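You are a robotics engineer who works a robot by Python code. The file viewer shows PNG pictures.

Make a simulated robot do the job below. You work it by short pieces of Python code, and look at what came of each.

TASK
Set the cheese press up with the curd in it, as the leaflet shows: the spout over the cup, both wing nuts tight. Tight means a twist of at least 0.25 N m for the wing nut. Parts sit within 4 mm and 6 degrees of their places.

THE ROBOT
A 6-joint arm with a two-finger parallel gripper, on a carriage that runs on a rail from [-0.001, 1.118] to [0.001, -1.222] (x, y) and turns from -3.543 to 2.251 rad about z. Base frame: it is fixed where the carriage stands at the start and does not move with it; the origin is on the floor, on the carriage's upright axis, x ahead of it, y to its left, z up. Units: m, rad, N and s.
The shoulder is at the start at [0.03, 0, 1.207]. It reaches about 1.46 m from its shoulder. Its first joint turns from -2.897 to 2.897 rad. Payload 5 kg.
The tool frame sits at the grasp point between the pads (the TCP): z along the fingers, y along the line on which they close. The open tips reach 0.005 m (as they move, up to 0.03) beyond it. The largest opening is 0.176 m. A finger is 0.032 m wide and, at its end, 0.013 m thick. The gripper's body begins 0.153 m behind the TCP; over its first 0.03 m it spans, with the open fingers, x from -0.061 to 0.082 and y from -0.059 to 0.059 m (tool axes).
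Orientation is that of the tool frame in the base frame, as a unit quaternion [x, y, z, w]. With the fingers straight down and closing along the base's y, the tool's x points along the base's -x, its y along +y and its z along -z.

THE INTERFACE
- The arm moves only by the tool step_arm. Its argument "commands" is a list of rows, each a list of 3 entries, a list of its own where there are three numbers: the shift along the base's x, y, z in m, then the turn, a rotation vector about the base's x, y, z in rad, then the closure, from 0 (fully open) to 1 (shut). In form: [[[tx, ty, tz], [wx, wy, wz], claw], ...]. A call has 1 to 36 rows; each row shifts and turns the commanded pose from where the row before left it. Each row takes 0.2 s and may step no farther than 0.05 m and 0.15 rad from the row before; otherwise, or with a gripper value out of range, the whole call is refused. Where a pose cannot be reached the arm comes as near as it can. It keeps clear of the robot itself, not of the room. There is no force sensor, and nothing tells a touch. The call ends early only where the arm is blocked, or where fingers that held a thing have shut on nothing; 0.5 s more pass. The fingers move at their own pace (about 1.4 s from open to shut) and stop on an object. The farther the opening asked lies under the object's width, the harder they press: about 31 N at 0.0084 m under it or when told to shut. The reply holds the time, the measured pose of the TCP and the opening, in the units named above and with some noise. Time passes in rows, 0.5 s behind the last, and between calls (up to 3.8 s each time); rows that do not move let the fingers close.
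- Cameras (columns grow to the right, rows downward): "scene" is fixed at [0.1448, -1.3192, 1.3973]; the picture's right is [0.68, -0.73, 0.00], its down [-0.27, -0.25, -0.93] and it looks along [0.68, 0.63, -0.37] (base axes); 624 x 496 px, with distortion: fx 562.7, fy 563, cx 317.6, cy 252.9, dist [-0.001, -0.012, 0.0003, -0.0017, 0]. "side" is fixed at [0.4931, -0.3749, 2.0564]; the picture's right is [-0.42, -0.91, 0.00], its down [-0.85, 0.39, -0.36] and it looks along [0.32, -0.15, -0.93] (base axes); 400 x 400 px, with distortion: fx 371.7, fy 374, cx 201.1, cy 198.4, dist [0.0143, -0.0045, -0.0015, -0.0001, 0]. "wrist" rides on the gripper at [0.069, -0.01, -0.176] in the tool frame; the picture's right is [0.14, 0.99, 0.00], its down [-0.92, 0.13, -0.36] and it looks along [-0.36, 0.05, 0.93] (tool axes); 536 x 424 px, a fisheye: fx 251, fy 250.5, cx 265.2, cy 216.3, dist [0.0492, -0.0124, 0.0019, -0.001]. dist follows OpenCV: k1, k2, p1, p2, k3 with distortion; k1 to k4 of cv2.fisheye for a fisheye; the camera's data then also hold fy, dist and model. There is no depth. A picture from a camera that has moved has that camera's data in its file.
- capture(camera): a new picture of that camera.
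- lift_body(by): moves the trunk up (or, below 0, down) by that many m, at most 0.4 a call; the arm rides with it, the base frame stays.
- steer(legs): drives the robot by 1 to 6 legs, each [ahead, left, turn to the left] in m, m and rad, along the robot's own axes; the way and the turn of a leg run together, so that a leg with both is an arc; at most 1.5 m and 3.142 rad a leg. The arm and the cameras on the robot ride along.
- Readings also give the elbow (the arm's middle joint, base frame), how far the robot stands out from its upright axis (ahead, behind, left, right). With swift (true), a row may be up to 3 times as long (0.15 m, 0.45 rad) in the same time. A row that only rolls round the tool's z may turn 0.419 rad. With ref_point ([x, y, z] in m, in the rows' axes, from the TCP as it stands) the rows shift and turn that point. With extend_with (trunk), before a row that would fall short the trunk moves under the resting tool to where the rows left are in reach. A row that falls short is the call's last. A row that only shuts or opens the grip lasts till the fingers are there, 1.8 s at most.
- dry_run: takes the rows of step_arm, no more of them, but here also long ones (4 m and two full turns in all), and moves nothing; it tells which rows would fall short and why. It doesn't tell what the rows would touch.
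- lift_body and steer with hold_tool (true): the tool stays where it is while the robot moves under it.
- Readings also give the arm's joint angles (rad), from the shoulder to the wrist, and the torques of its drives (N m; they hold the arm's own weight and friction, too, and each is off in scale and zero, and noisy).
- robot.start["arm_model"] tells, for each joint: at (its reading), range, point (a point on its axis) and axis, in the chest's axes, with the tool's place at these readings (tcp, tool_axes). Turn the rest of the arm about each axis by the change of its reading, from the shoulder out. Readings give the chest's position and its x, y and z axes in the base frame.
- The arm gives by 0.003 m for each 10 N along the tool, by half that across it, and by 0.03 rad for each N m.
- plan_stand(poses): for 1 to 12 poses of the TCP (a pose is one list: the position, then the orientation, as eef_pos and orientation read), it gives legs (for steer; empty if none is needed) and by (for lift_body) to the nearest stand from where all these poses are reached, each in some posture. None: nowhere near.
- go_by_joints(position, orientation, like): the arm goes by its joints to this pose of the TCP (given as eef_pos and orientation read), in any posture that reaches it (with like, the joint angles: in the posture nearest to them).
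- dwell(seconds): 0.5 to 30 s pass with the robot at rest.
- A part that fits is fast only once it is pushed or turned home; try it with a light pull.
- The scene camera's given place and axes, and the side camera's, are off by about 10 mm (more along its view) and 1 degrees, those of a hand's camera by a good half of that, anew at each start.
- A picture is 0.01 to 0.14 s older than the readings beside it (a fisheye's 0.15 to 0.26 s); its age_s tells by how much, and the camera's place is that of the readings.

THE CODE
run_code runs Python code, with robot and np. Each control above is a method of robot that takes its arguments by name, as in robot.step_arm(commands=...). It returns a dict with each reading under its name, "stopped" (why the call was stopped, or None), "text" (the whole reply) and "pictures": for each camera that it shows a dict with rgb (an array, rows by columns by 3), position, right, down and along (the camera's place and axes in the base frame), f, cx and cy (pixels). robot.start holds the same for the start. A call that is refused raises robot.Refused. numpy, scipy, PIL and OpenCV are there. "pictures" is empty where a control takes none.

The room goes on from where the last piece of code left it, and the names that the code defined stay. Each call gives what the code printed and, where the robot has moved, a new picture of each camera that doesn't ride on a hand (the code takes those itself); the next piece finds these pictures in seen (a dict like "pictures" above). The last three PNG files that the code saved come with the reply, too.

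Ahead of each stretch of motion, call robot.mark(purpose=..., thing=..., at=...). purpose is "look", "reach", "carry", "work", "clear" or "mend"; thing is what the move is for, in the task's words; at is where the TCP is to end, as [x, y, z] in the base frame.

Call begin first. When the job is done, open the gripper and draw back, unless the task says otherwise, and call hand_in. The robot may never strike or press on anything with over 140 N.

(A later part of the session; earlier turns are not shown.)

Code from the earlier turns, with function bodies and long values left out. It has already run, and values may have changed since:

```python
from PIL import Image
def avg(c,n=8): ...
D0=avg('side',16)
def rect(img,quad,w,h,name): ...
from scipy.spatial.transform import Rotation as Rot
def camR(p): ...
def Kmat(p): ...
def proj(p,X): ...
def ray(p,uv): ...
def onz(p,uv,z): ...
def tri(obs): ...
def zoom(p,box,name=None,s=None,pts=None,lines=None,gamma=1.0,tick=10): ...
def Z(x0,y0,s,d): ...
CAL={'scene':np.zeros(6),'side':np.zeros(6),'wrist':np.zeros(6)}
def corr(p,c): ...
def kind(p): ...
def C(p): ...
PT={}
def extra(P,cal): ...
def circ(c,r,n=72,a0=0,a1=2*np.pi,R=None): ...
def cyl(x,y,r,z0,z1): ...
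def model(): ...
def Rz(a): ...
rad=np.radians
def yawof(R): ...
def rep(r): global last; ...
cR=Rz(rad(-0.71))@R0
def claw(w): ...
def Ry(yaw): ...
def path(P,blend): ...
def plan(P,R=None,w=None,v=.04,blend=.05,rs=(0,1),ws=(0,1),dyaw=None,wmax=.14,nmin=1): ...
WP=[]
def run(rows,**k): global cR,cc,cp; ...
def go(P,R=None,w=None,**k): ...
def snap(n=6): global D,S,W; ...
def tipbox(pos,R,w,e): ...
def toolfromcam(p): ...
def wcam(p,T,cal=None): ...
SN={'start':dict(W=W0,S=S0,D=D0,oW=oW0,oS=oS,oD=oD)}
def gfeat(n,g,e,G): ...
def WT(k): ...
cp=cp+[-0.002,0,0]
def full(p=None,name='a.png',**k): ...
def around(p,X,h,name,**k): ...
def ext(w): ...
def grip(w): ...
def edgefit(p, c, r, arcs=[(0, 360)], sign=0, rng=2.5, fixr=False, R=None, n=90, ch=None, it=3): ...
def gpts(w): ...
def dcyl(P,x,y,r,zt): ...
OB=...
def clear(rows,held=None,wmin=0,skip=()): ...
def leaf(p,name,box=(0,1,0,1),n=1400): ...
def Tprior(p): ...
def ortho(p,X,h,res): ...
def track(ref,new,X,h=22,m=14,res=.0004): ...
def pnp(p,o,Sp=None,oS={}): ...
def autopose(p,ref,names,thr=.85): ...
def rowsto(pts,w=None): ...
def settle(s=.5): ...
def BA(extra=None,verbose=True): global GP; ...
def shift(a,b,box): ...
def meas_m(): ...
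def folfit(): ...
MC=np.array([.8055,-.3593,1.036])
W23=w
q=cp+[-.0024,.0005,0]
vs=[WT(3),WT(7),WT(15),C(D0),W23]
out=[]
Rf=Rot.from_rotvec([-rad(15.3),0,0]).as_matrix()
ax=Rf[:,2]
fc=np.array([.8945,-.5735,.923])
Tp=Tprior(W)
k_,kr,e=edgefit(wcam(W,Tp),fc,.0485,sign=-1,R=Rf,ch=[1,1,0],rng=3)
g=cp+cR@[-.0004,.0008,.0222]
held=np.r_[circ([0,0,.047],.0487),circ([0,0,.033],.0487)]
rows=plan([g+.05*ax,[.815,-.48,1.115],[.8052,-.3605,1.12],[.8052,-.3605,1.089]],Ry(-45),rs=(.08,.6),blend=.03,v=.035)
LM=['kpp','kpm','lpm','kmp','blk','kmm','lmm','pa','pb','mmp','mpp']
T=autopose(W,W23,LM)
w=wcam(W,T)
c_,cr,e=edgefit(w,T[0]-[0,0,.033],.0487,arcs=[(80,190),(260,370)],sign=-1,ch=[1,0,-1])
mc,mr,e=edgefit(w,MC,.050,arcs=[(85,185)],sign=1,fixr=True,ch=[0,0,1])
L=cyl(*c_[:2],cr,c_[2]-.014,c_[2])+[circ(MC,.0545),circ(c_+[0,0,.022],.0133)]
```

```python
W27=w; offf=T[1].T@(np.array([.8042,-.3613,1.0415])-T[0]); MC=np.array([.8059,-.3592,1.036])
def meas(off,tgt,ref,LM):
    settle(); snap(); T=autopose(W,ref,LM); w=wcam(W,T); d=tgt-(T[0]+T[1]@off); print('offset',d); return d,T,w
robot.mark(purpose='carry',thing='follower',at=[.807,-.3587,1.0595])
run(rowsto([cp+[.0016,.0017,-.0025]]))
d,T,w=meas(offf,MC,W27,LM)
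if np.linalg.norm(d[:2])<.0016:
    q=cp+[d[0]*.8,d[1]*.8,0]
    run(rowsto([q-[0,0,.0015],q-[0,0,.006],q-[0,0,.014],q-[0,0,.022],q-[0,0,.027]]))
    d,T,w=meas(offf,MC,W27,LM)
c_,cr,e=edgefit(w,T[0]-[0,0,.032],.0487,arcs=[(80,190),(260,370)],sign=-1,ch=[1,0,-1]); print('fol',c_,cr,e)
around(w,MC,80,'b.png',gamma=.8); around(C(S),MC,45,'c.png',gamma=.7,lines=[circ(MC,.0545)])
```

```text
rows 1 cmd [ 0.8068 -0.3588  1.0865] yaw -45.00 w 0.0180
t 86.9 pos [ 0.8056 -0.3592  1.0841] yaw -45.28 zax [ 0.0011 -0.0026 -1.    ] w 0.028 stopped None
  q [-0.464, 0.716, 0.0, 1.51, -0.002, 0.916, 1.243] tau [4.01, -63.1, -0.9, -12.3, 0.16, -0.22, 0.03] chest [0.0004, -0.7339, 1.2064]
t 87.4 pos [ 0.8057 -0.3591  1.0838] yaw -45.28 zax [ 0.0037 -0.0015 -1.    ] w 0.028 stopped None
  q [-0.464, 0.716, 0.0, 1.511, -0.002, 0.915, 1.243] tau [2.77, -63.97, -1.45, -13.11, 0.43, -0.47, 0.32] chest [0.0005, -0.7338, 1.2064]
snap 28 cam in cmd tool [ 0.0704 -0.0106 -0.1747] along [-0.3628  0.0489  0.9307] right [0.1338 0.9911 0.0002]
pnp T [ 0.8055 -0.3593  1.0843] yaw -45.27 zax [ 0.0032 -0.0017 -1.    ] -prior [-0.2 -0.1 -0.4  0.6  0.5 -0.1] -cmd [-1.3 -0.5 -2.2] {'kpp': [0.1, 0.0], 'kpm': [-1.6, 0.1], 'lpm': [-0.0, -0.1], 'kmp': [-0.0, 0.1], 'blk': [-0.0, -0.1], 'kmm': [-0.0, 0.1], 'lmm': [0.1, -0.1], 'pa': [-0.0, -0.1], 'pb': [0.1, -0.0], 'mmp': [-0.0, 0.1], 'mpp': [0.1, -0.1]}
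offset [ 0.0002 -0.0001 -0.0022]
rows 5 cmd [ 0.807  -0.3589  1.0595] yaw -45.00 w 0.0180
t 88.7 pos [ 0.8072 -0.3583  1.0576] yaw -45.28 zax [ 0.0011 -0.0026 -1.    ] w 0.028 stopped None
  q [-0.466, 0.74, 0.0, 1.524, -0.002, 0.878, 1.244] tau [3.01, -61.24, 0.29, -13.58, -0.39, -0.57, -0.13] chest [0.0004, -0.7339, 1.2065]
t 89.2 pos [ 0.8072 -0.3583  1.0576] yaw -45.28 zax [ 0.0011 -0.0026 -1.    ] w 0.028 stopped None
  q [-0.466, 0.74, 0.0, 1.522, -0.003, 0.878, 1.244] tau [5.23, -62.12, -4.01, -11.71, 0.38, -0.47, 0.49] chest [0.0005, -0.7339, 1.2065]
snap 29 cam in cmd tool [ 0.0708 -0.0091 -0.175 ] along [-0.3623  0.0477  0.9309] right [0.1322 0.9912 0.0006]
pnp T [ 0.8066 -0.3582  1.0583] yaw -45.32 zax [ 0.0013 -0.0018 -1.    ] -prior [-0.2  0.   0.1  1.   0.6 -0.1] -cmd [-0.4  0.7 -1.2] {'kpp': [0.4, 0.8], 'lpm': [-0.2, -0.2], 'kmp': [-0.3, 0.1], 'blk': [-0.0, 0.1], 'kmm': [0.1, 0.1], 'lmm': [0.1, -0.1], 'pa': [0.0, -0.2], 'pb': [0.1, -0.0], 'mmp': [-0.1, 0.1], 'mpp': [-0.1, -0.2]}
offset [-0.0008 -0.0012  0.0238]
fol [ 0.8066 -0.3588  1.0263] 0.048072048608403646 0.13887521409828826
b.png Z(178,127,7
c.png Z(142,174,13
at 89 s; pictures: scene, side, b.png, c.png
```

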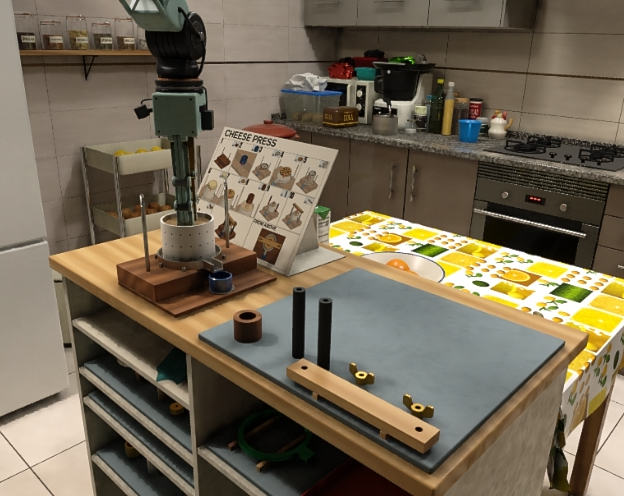

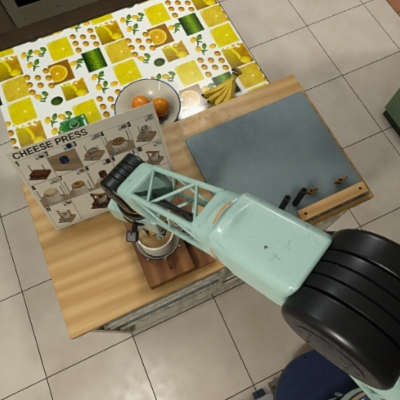

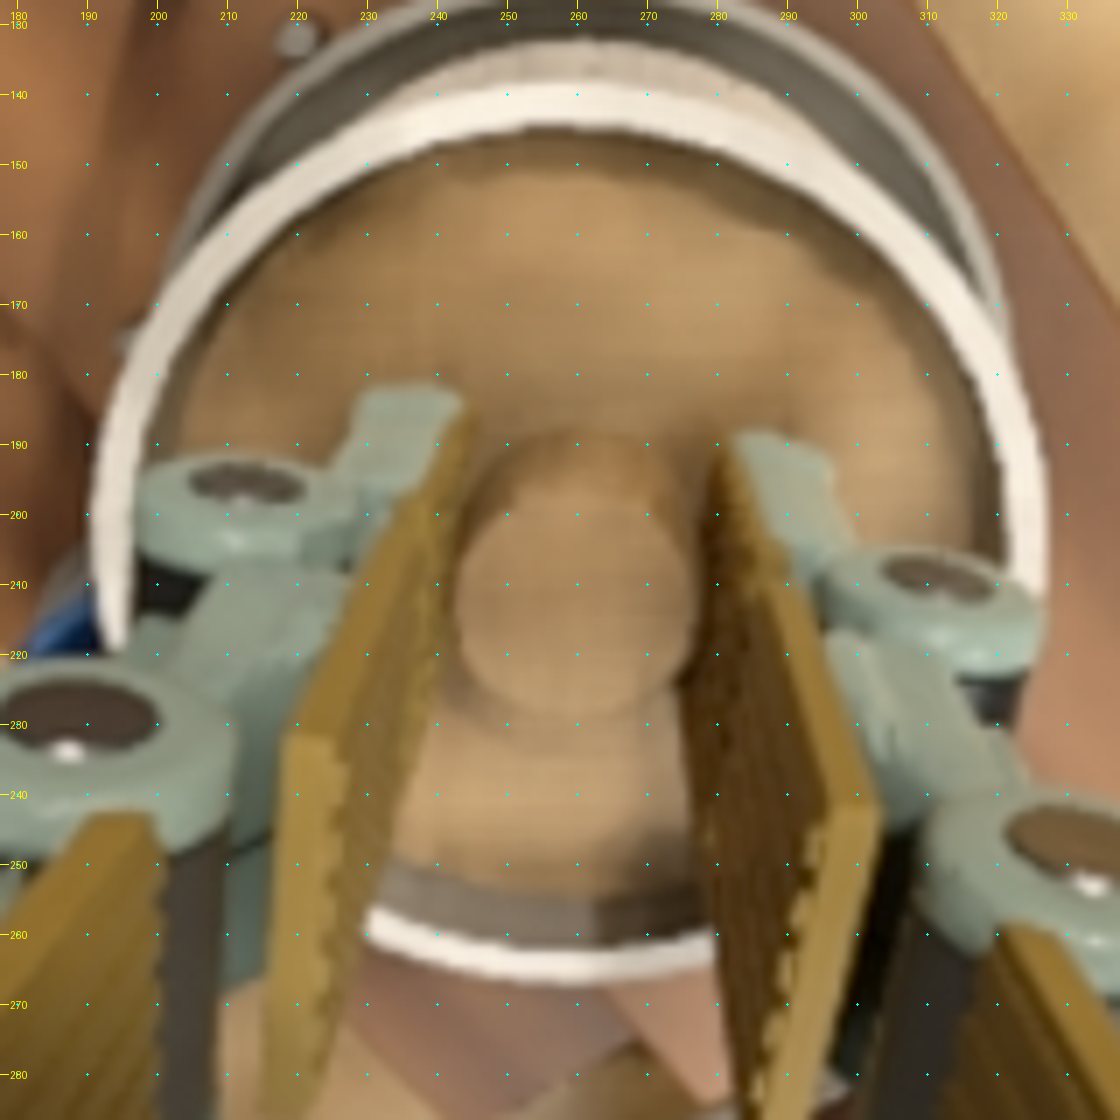

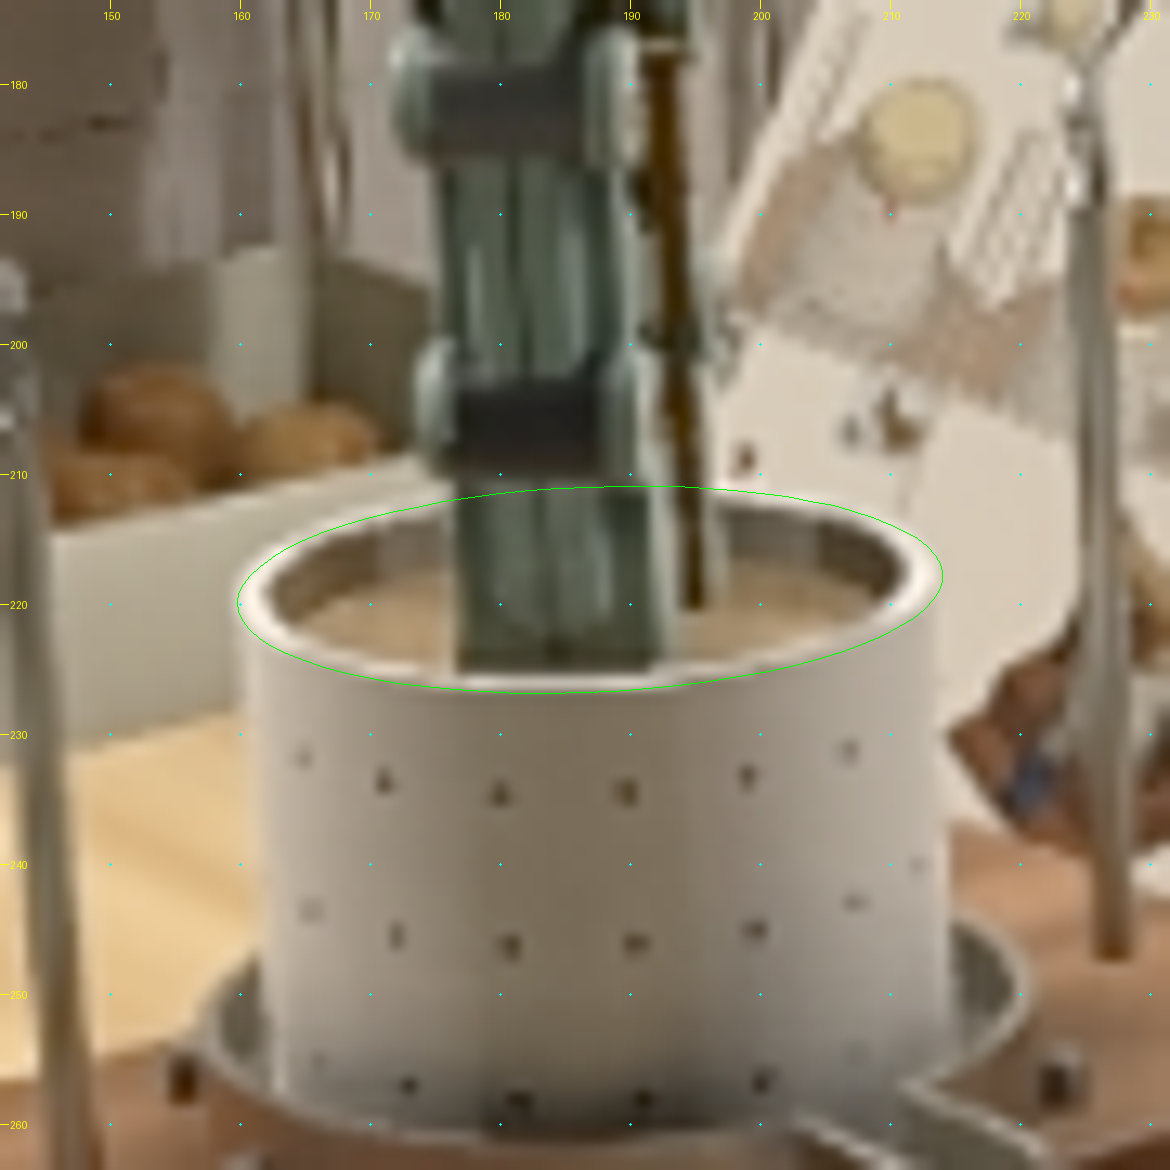

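```python
robot.mark(purpose='clear',thing='follower',at=cp.tolist())
run(grip(.042)); snap(); Wk=W
b=PT['blk']; OB['knob']=(*MC[:2],.0135,1.048)
rows=plan([cp+[0,0,.05],[.785,-.45,1.105],[b[0],b[1]-.0005,1.04],[b[0],b[1]-.0005,.958]],w=.066,ws=(.2,.7),blend=.025)
assert clear(rows,skip=['mould'])>.004
robot.mark(purpose='reach',thing='pressure block',at=[b[0],b[1],.958])
run(rows+grip(.040)); snap()
assert .043<last['grip_width']<.051
around(C(S),MC,45,'a.png',gamma=.7,lines=[circ(MC,.0545),circ([*MC[:2],1.026],.0487),circ([*MC[:2],1.048],.0133)]); Sk=S; Dk=D
OB.pop('blk')
held=np.r_[circ([0,0,.047],.0235),circ([0,0,.02],.0235)]
rows=plan([[b[0],b[1],1.04],[.785,-.45,1.125],[.8062,-.3595,1.13],[.8062,-.3595,1.101]],blend=.03)
assert clear(rows,held,.047)>.004
robot.mark(purpose='carry',thing='pressure block',at=[.8062,-.3595,1.073])
run(rows); settle(); snap()
LM=['kpp','kpm','lpm','kmp','kmm','lmm','pa','pb','mmp','mpp']
T=autopose(W,W27,LM); w=wcam(W,T)
c_,cr,e=edgefit(w,T[0]-[0,0,.008],.0142,sign=1); print('blk hole',c_,cr,e)
L=cyl(*c_[:2],.0235,c_[2]-.039,c_[2])+[circ(MC,.0545),circ(c_,cr),circ([*MC[:2],1.048],.0133)]
around(w,MC,80,'b.png',gamma=.7,lines=L); around(C(S),MC+[0,0,.02],45,'c.png',gamma=.7,lines=L)
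```

```text
rows 1 cmd [ 0.807  -0.3589  1.0595] yaw -45.00 w 0.0420
t 89.8 pos [ 0.8072 -0.3583  1.0575] yaw -45.28 zax [ 0.0011 -0.0026 -1.    ] w 0.0419 stopped None
  q [-0.466, 0.74, 0.0, 1.522, -0.003, 0.88, 1.246] tau [3.93, -64.61, -4.38, -11.35, 0.48, -0.83, 0.16] chest [0.0005, -0.7339, 1.2064]
snap 30 cam in cmd tool [ 0.0708 -0.0091 -0.1749] along [-0.3624  0.0474  0.9309] right [0.1323 0.9912 0.001 ]
clearance {'blk': (8, 11), 'knob': (7, 0)} rows 13
rows 14 cmd [ 0.7194 -0.6474  0.958 ] yaw -45.00 w 0.0400
t 94.3 pos [ 0.7198 -0.6454  0.9551] yaw -45.03 zax [-0.0063  0.0004 -1.    ] w 0.0477 stopped None
  q [-0.14, 0.675, 0.0, 1.99, 0.003, 0.483, 0.911] tau [2.55, -55.94, -1.58, -9.04, 0.34, -0.92, 0.29] chest [0.0005, -0.7339, 1.2064]
snap 31 cam in cmd tool [ 0.0695 -0.0075 -0.1748] along [-0.3538  0.0448  0.9343] right [0.136  0.9907 0.004 ]
a.png Z(142,174,13
clearance {'mould': (18, 11), 'knob': (11, 11)} rows 12
rows 12 cmd [ 0.8062 -0.3595  1.101 ] yaw -45.00 w 0.0400
t 97.2 pos [ 0.8058 -0.3574  1.0988] yaw -45.28 zax [-0.0029  0.0034 -1.    ] w 0.0477 stopped None
  q [-0.464, 0.707, 0.0, 1.491, 0.003, 0.946, 1.237] tau [4.62, -61.58, -2.97, -14.94, 0.22, -0.28, 0.14] chest [0.0003, -0.734, 1.2065]
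t 97.7 pos [ 0.8058 -0.3575  1.0986] yaw -45.03 zax [-0.0037  0.0015 -1.    ] w 0.0477 stopped None
  q [-0.464, 0.707, 0.0, 1.492, 0.003, 0.946, 1.237] tau [4.2, -63.32, -1.1, -13.81, 0.44, -0.69, 0.19] chest [0.0005, -0.7338, 1.2064]
snap 32 cam in cmd tool [ 0.0711 -0.0079 -0.1744] along [-0.357   0.0479  0.9329] right [0.1356 0.9908 0.001 ]
pnp T [ 0.8062 -0.3571  1.0987] yaw -45.11 zax [-0.003   0.0003 -1.    ] -prior [ 0.6  0.1 -0.2 -0.6  0.2 -0.4] -cmd [-0.   2.4 -2.3] {'kpp': [-0.1, -0.5], 'lpm': [-0.1, 0.2], 'kmp': [0.0, -0.0], 'kmm': [-0.1, 0.2], 'lmm': [0.0, 0.0], 'pa': [0.3, 0.1], 'pb': [0.0, 0.1], 'mmp': [-0.0, -0.1], 'mpp': [-0.1, -0.1]}
blk hole [ 0.8069 -0.3578  1.0907] 0.014688410578211507 0.08484805205226575
b.png Z(179,114,7
c.png Z(142,164,13
at 98 s; pictures: scene, side, a.png, b.png, c.png
```

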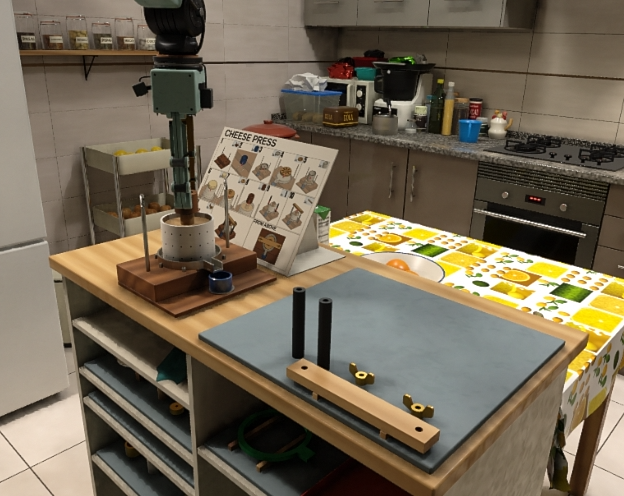

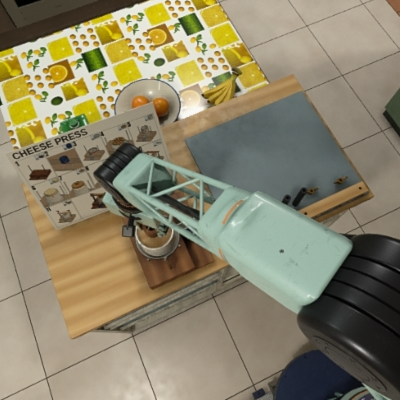

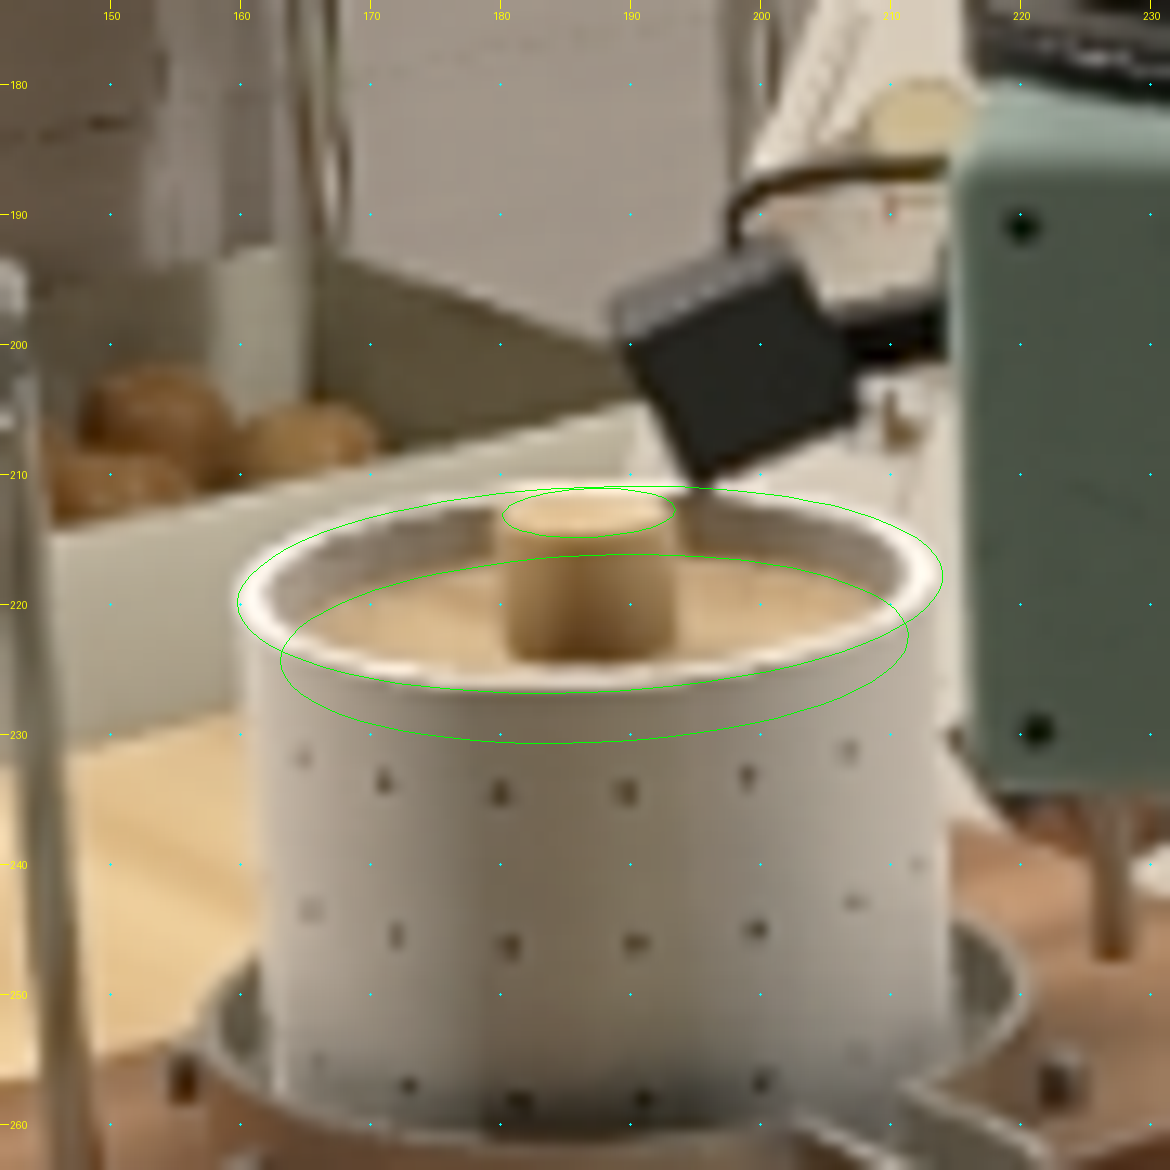

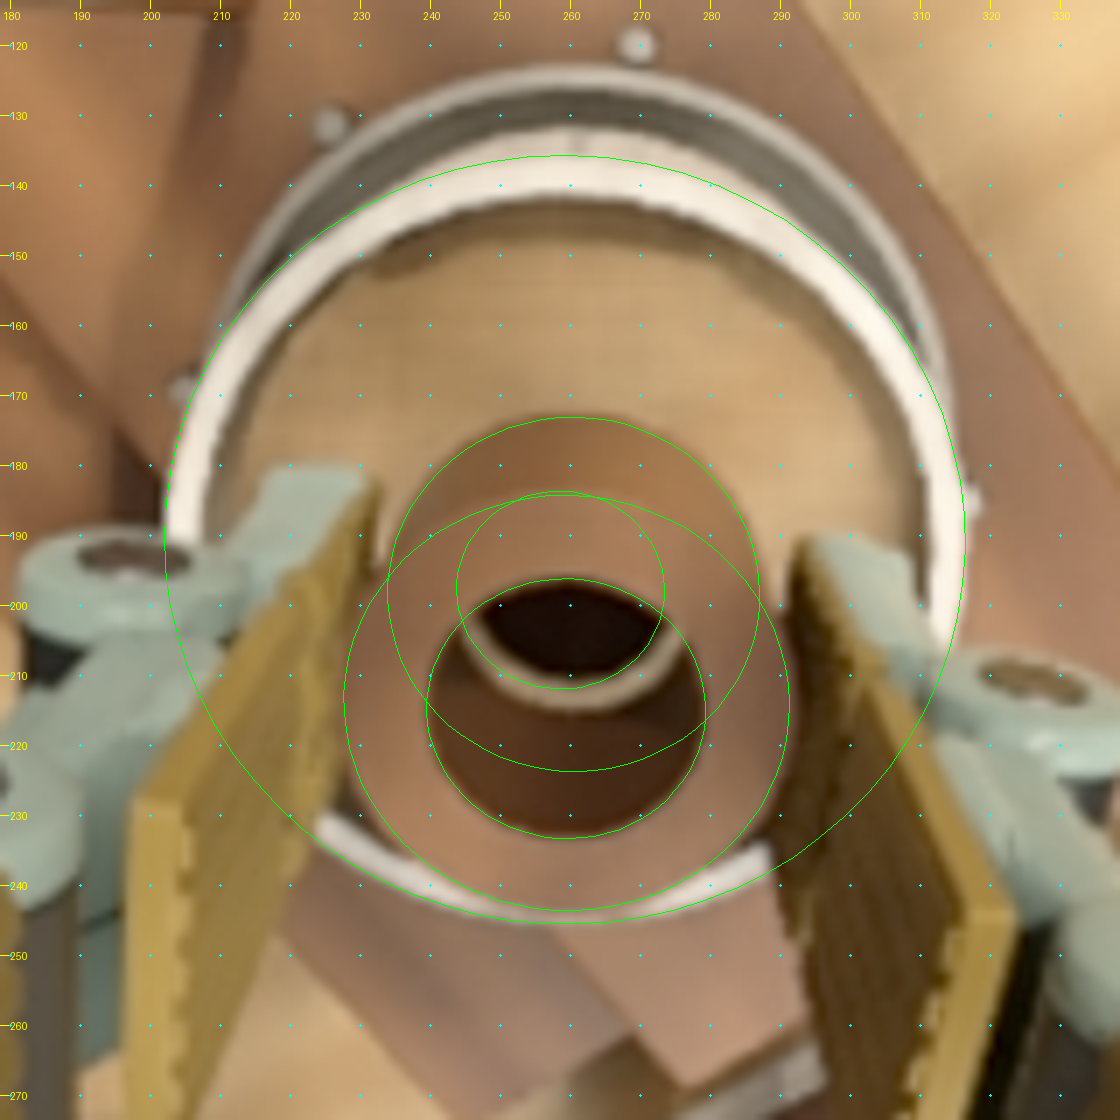

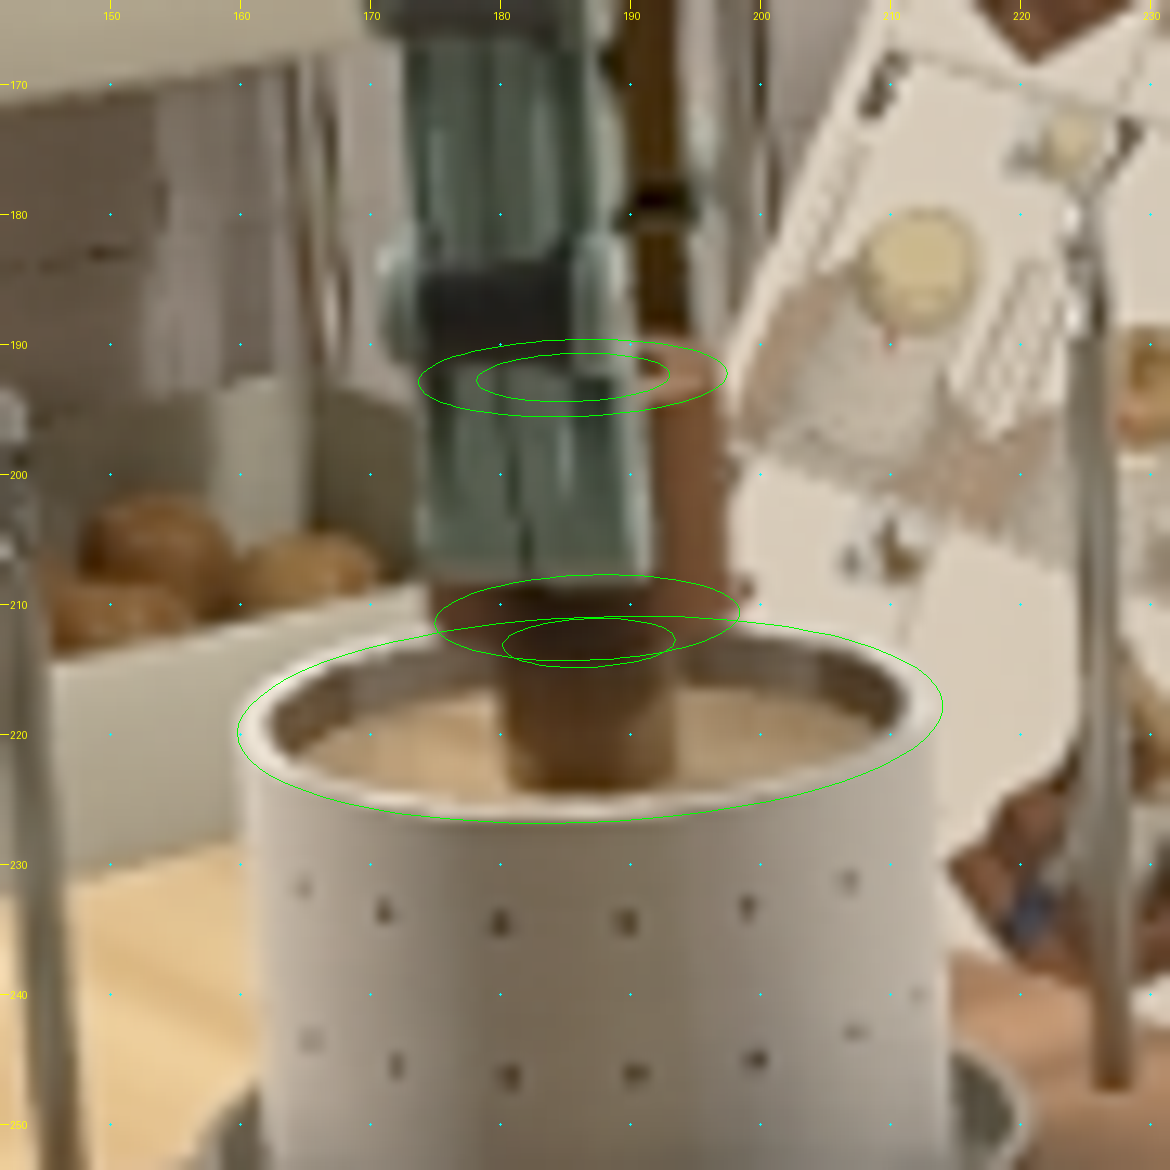

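```python
q=cp+[-.0003,-.0004,0]
robot.mark(purpose='carry',thing='pressure block',at=(q-[0,0,.026]).tolist())
run(rowsto([q-[0,0,.002],q-[0,0,.007],q-[0,0,.015],q-[0,0,.022],q-[0,0,.026]]))
snap()
L=[circ([*MC[:2],1.065],.0235)]
around(C(W),MC,80,'b.png',gamma=.7); around(C(S),MC+[0,0,.02],45,'c.png',gamma=.7,lines=L)
# rod tips, from the settled views
def patch(p,X,h=14,s=14,**k):
    u,v=proj(p,X)[0]; x0,y0=int(round(u-h)),int(round(v-h)); im=zoom(p,(x0,y0,x0+2*h,y0+2*h),s=s,tick=100,**k); return im,(x0,y0,s)
def sheet(items,name,cols=4):
    ims=[i[0] for i in items]; w_,h_=ims[0].size; o=Image.new('RGB',(w_*min(cols,len(ims)),h_*((len(ims)+cols-1)//cols)))
    for k,im in enumerate(ims): o.paste(im,(k%cols*w_,k//cols*h_))
    o.save(name); return [i[1] for i in items]
V={15:WT(15),23:W23}
LMa=['kpp','kpm','lpm','kmp','knob','blk','kmm','lmm','pa','pb','mmp']
for k in (19,21): V[k]=wcam(WP[k][0],autopose(WP[k][0],WT(15),LMa))
org=sheet([patch(V[k],PT[n],lines=[circ(PT[n],.003)]) for n in ('rNt','rFt') for k in (15,21,19,23)],'a.png'); print(org)
```

```text
rows 5 cmd [ 0.8059 -0.3599  1.075 ] yaw -45.00 w 0.0400
t 99.0 pos [ 0.8081 -0.36    1.074 ] yaw -45.03 zax [-0.0018  0.0008 -1.    ] w 0.0477 stopped None
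  q [-0.463, 0.728, 0.0, 1.51, 0.002, 0.906, 1.236] tau [3.97, -64.03, -3.43, -12.68, -0.14, -0.71, 0.36] chest [0.0006, -0.7338, 1.2064]
snap 33 cam in cmd tool [ 0.0684 -0.0071 -0.1756] along [-0.3565  0.0506  0.933 ] right [ 0.1365  0.9907 -0.0015]
b.png Z(178,120,7
c.png Z(142,164,13
pnp T [ 0.8065 -0.3573  1.0514] yaw -44.91 zax [ 0.0007 -0.0017 -1.    ] -prior [-0.2 -0.4 -0.1 -0.3 -1.5  0.8] -cmd [-0.3  1.9  0.4] {'lpm': [0.0, 0.3], 'kmp': [-0.2, -0.0], 'knob': [-0.4, -0.0], 'blk': [0.1, 0.0], 'kmm': [0.3, 0.2], 'lmm': [-0.1, 0.0], 'pa': [-0.1, -0.1], 'pb': [0.1, -0.2], 'mmp': [0.2, 0.0]}
pnp T [ 0.8064 -0.3605  1.0329] yaw -44.90 zax [ 0.0005 -0.0031 -1.    ] -prior [ 0.1 -0.1  0.  -0.6 -0.4  0.1] -cmd [-0.6  1.4  0.7] {'kpm': [-0.9, -1.3], 'lpm': [0.1, 0.3], 'kmp': [-0.1, -0.1], 'knob': [-0.2, 0.1], 'blk': [0.1, -0.0], 'kmm': [0.2, 0.3], 'lmm': [-0.1, 0.1], 'pa': [0.1, -0.1], 'pb': [0.1, -0.1], 'mmp': [0.0, 0.0]}
[(28, 76, 14), (89, 83, 14), (108, 89, 14), (152, 91, 14), (347, 400, 14), (336, 358, 14), (326, 338, 14), (313, 290, 14)]
at 99 s; pictures: scene, side, b.png, c.png, a.png
```

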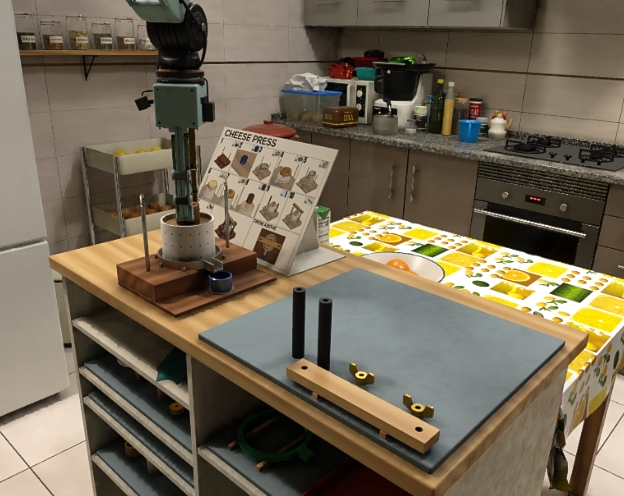

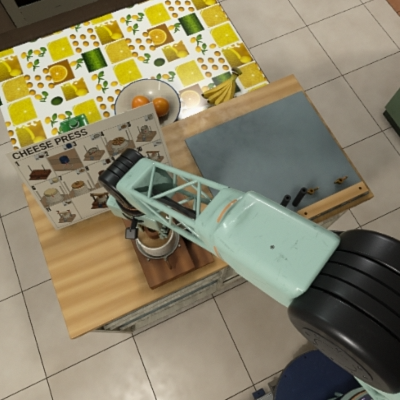

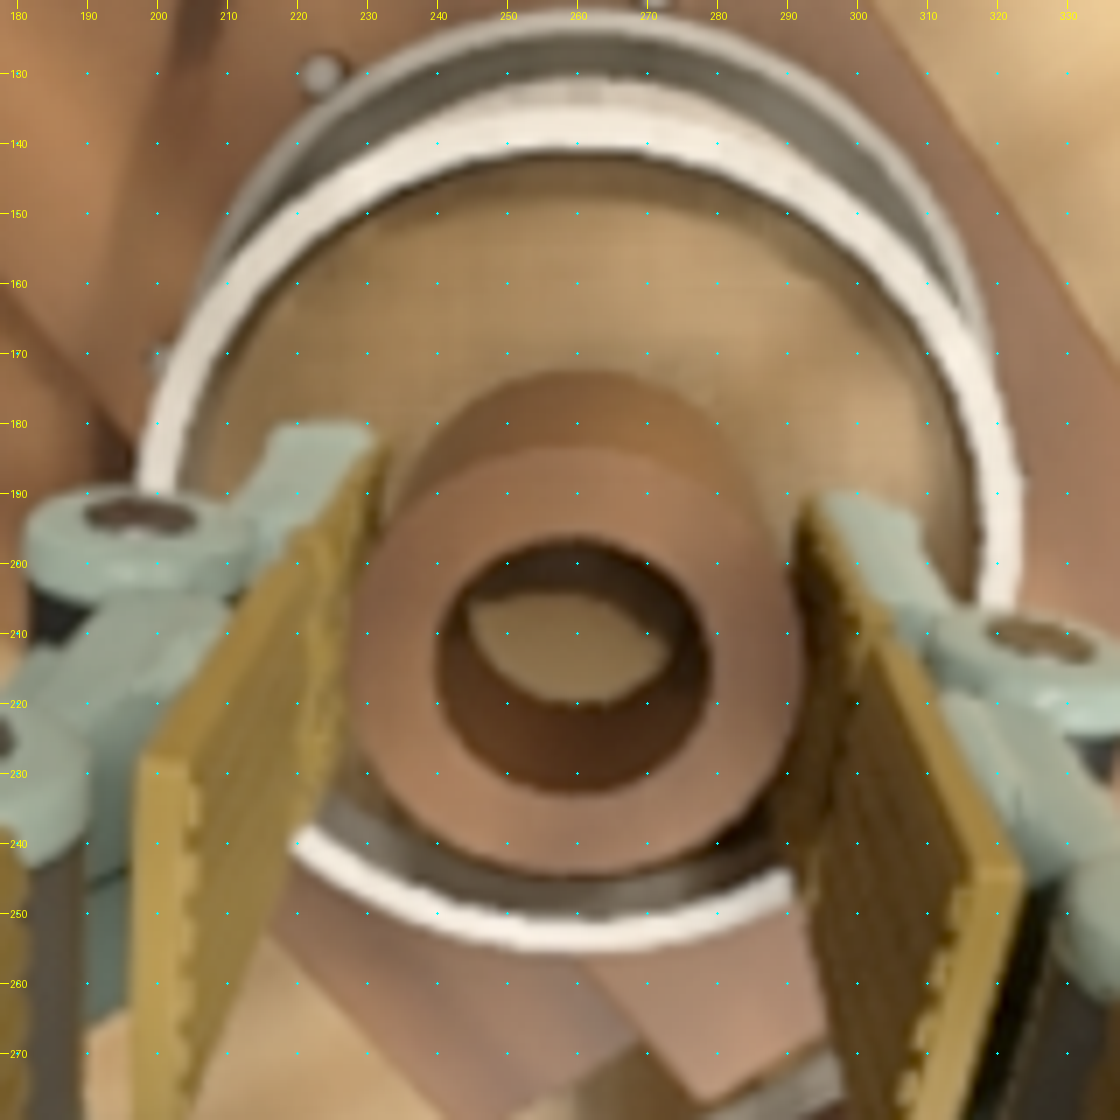

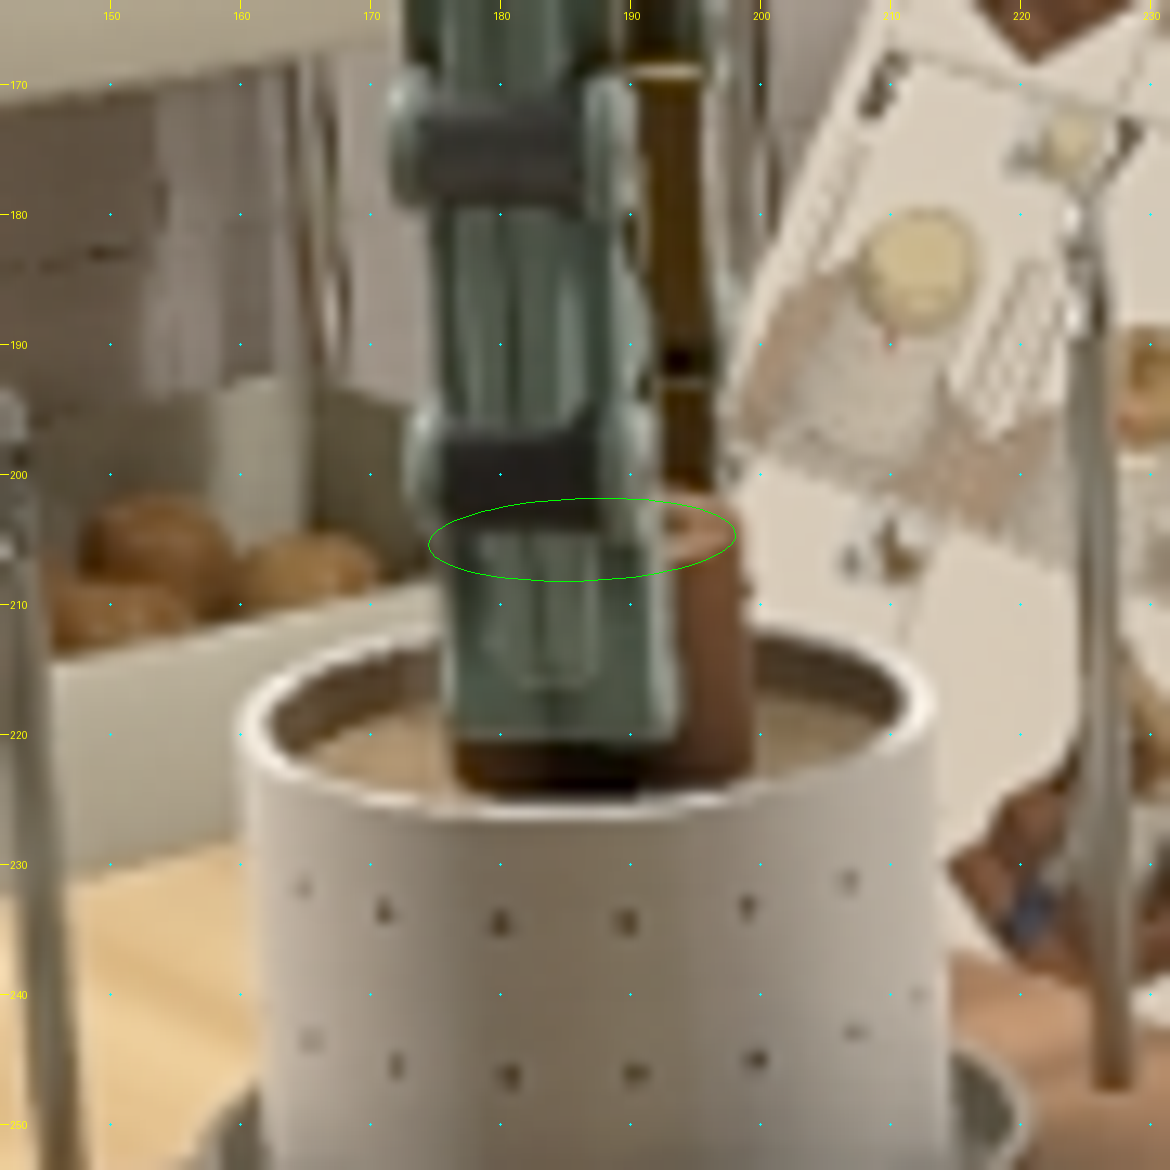

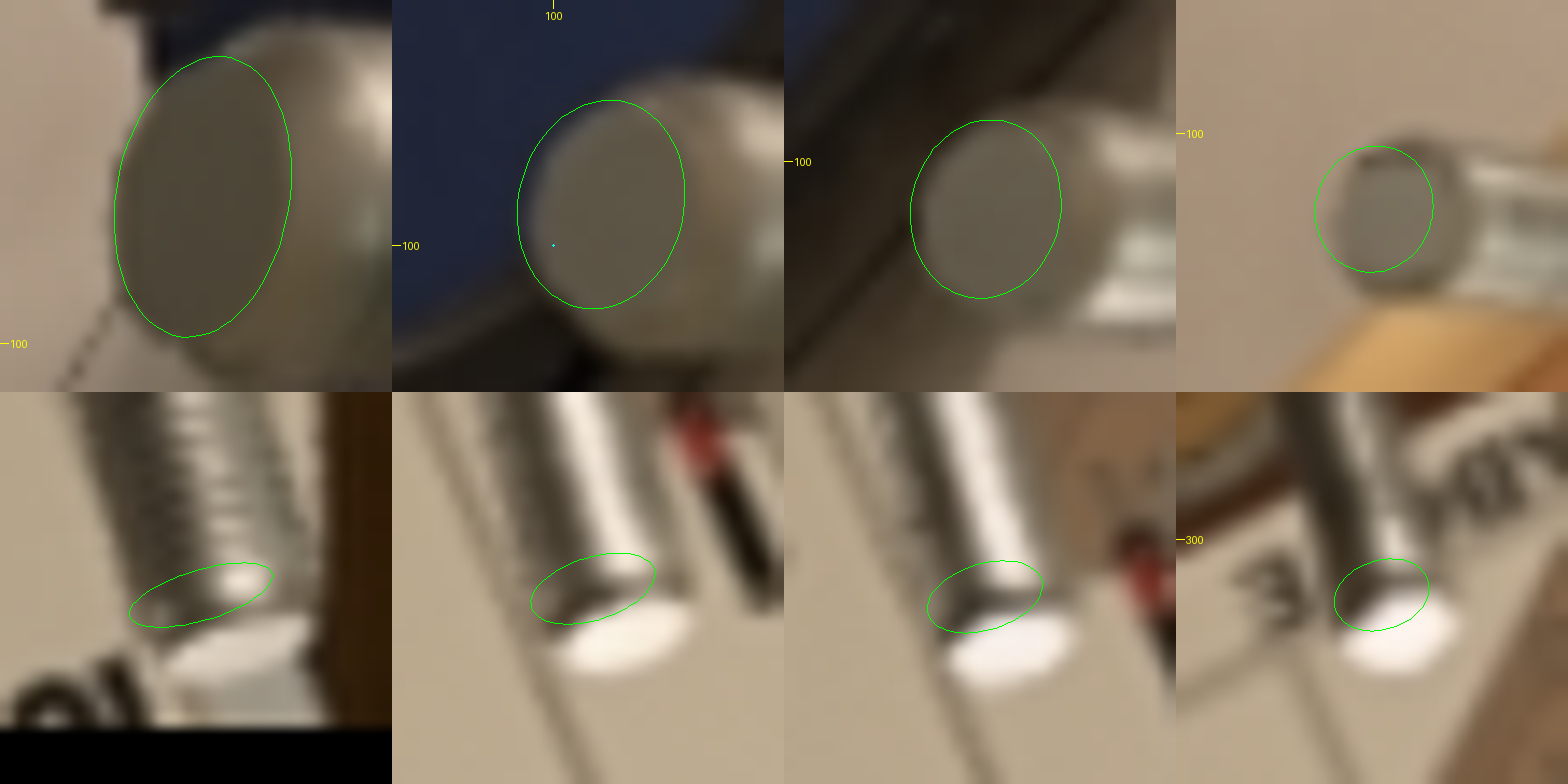

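```python
pix={('rNt',15):(204,199),('rNt',21):(606,210),('rNt',19):(993,212),('rNt',23):(1388,214),('rFt',15):(236,648),('rFt',21):(625,636),('rFt',19):(1009,648),('rFt',23):(1398,633)}
for k in (19,21,23):
    p=WP[k][0]; o={}
    for n in ['kmp','knob','blk','kmm','lmm','pa','pb','lpm']:
        X=onz(WT(15),SN[15]['oW'][n],PT[n][2]); uv,q_=track(WT(15),V[k],X)
        if q_>.85: o[n]=uv
    SN[k]=dict(W=p,S=WP[k][1],D=WP[k][2],oW=o,oS={},oD={})
for i,((n,k),uv) in enumerate(pix.items()):
    SN[k]['oW'][n]=Z(*org[i],{0:(uv[0]-i%4*392,uv[1]-i//4*392)})[0]
SN['start']['oW'].pop('rFt'); SN['start']['oD'].pop('rFt')
def extra(P,cal):
    r=[]
    for g in [['pa','pb','pc','pd','pe','pf'],['kmm','kpm','kpp','kmp'],['lmm','lpm'],['h1','h2'],['n1','n2'],['t1','t2'],['rNt','rFt']]:
        z=np.array([P[n][2] for n in g if n in P]); r+=list((z-z.mean())/.0003)
    for a,b in [('rNb','rNt'),('rFb','rFt')]: r+=list((P[a]-P[b])[:2]/.0005)
    r+=list(((P['rNt']+P['rFt'])/2-np.mean([P[n] for n in ['pa','pb','pc','pd','pe','pf']],0))[:2]/.0002)
    r+=[(np.linalg.norm(P['rNt']-P['rFt'])-np.linalg.norm(P['h1']-P['h2']))/.0003]
    return r
CAL_old={k:v.copy() for k,v in CAL.items()}
BA(extra,False); print(CAL); print({n:PT[n] for n in ['t1','t2','n1','n2','h1','h2','rNt','rFt','rNb','rFb','pa','pb']})
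for k in (15,19,21,23): print(k,[np.round(proj(WT(k),PT[n])[0]-SN[k]['oW'][n],2) for n in ('rNt','rFt')])
robot.mark(purpose='clear',thing='pressure block',at=cp.tolist())
run(grip(.062))
OB['knob']=(*MC[:2],.0237,1.066); t=PT['t1']
rows=plan([cp+[0,0,.05],[.79,-.45,1.125],[t[0],t[1]-.001,1.105],[t[0],t[1]-.001,1.031]],w=.036,ws=(.25,.7),blend=.025)
assert clear(rows)>.004
robot.mark(purpose='reach',thing='spacer tube',at=[t[0],t[1],1.031])
run(rows+grip(.012)); snap()
around(C(W),cp,70,'a.png',gamma=.6); around(C(S),cp-[0,0,.04],60,'b.png',gamma=.7); around(C(S),MC+[0,0,.02],55,'c.png',gamma=.7,lines=L)
```

```text
{'scene': array([ 0.0048, -0.0042,  0.0272,  0.011 ,  0.0114, -0.0229]), 'side': array([-0.0027,  0.0017,  0.0032, -0.0141, -0.009 ,  0.0022]), 'wrist': array([ 0.004 , -0.0016,  0.0125, -0.0088,  0.0015, -0.0053])}
{'t1': array([ 0.7356, -0.7513,  1.0284]), 't2': array([ 0.7357, -0.8063,  1.0282]), 'n1': array([ 0.7489, -0.8715,  0.9236]), 'n2': array([ 0.741 , -0.9764,  0.9235]), 'h1': array([ 0.6879, -0.8114,  0.9362]), 'h2': array([ 0.688 , -1.0114,  0.9362]), 'rNt': array([ 0.707 , -0.3592,  1.1059]), 'rFt': array([ 0.907 , -0.3596,  1.1067]), 'rNb': array([ 0.7069, -0.3595,  0.9488]), 'rFb': array([ 0.9064, -0.3595,  0.9481]), 'pa': array([ 0.7574, -0.309 ,  0.956 ]), 'pb': array([ 0.7361, -0.3591,  0.956 ])}
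15 [array([ 0.01, -0.  ]), array([-0.11, -0.08])]
19 [array([-0.1 ,  0.05]), array([ 0.07, -0.19])]
21 [array([ 0.1 , -0.02]), array([-0.14,  0.07])]
23 [array([-0.18, -0.  ]), array([ 0.21, -0.12])]
rows 1 cmd [ 0.8059 -0.3599  1.075 ] yaw -45.00 w 0.0620
t 99.8 pos [ 0.808  -0.36    1.0741] yaw -45.03 zax [-0.0018  0.0008 -1.    ] w 0.0616 stopped None
  q [-0.463, 0.728, 0.0, 1.51, 0.003, 0.906, 1.236] tau [4.3, -62.64, -1.71, -12.92, 0.31, -0.81, 0.27] chest [0.0005, -0.7338, 1.2064]
clearance {'rN': (50, 0), 'rF': (49, 1), 't1': (7, 13), 't2': (12, 14), 'mould': (13, 0), 'knob': (6, 1)} rows 15
rows 16 cmd [ 0.7356 -0.7523  1.031 ] yaw -45.00 w 0.0120
t 104.0 pos [ 0.7383 -0.7538  1.0291] yaw -44.92 zax [-0.0008 -0.0018 -1.    ] w 0.0201 stopped None
  q [0.014, 0.593, 0.0, 1.934, 0.002, 0.614, 0.757] tau [2.33, -53.77, -0.74, -11.84, 0.44, -0.75, 0.35] chest [0.0005, -0.7338, 1.2064]
snap 34 cam in cmd tool [ 0.0661 -0.0082 -0.1759] along [-0.3584  0.05    0.9322] right [ 0.1367  0.9906 -0.0006]
a.png Z(188,144,8
b.png Z(239,251,10
c.png Z(132,154,10
at 104 s; pictures: scene, side, a.png, b.png, c.png
```

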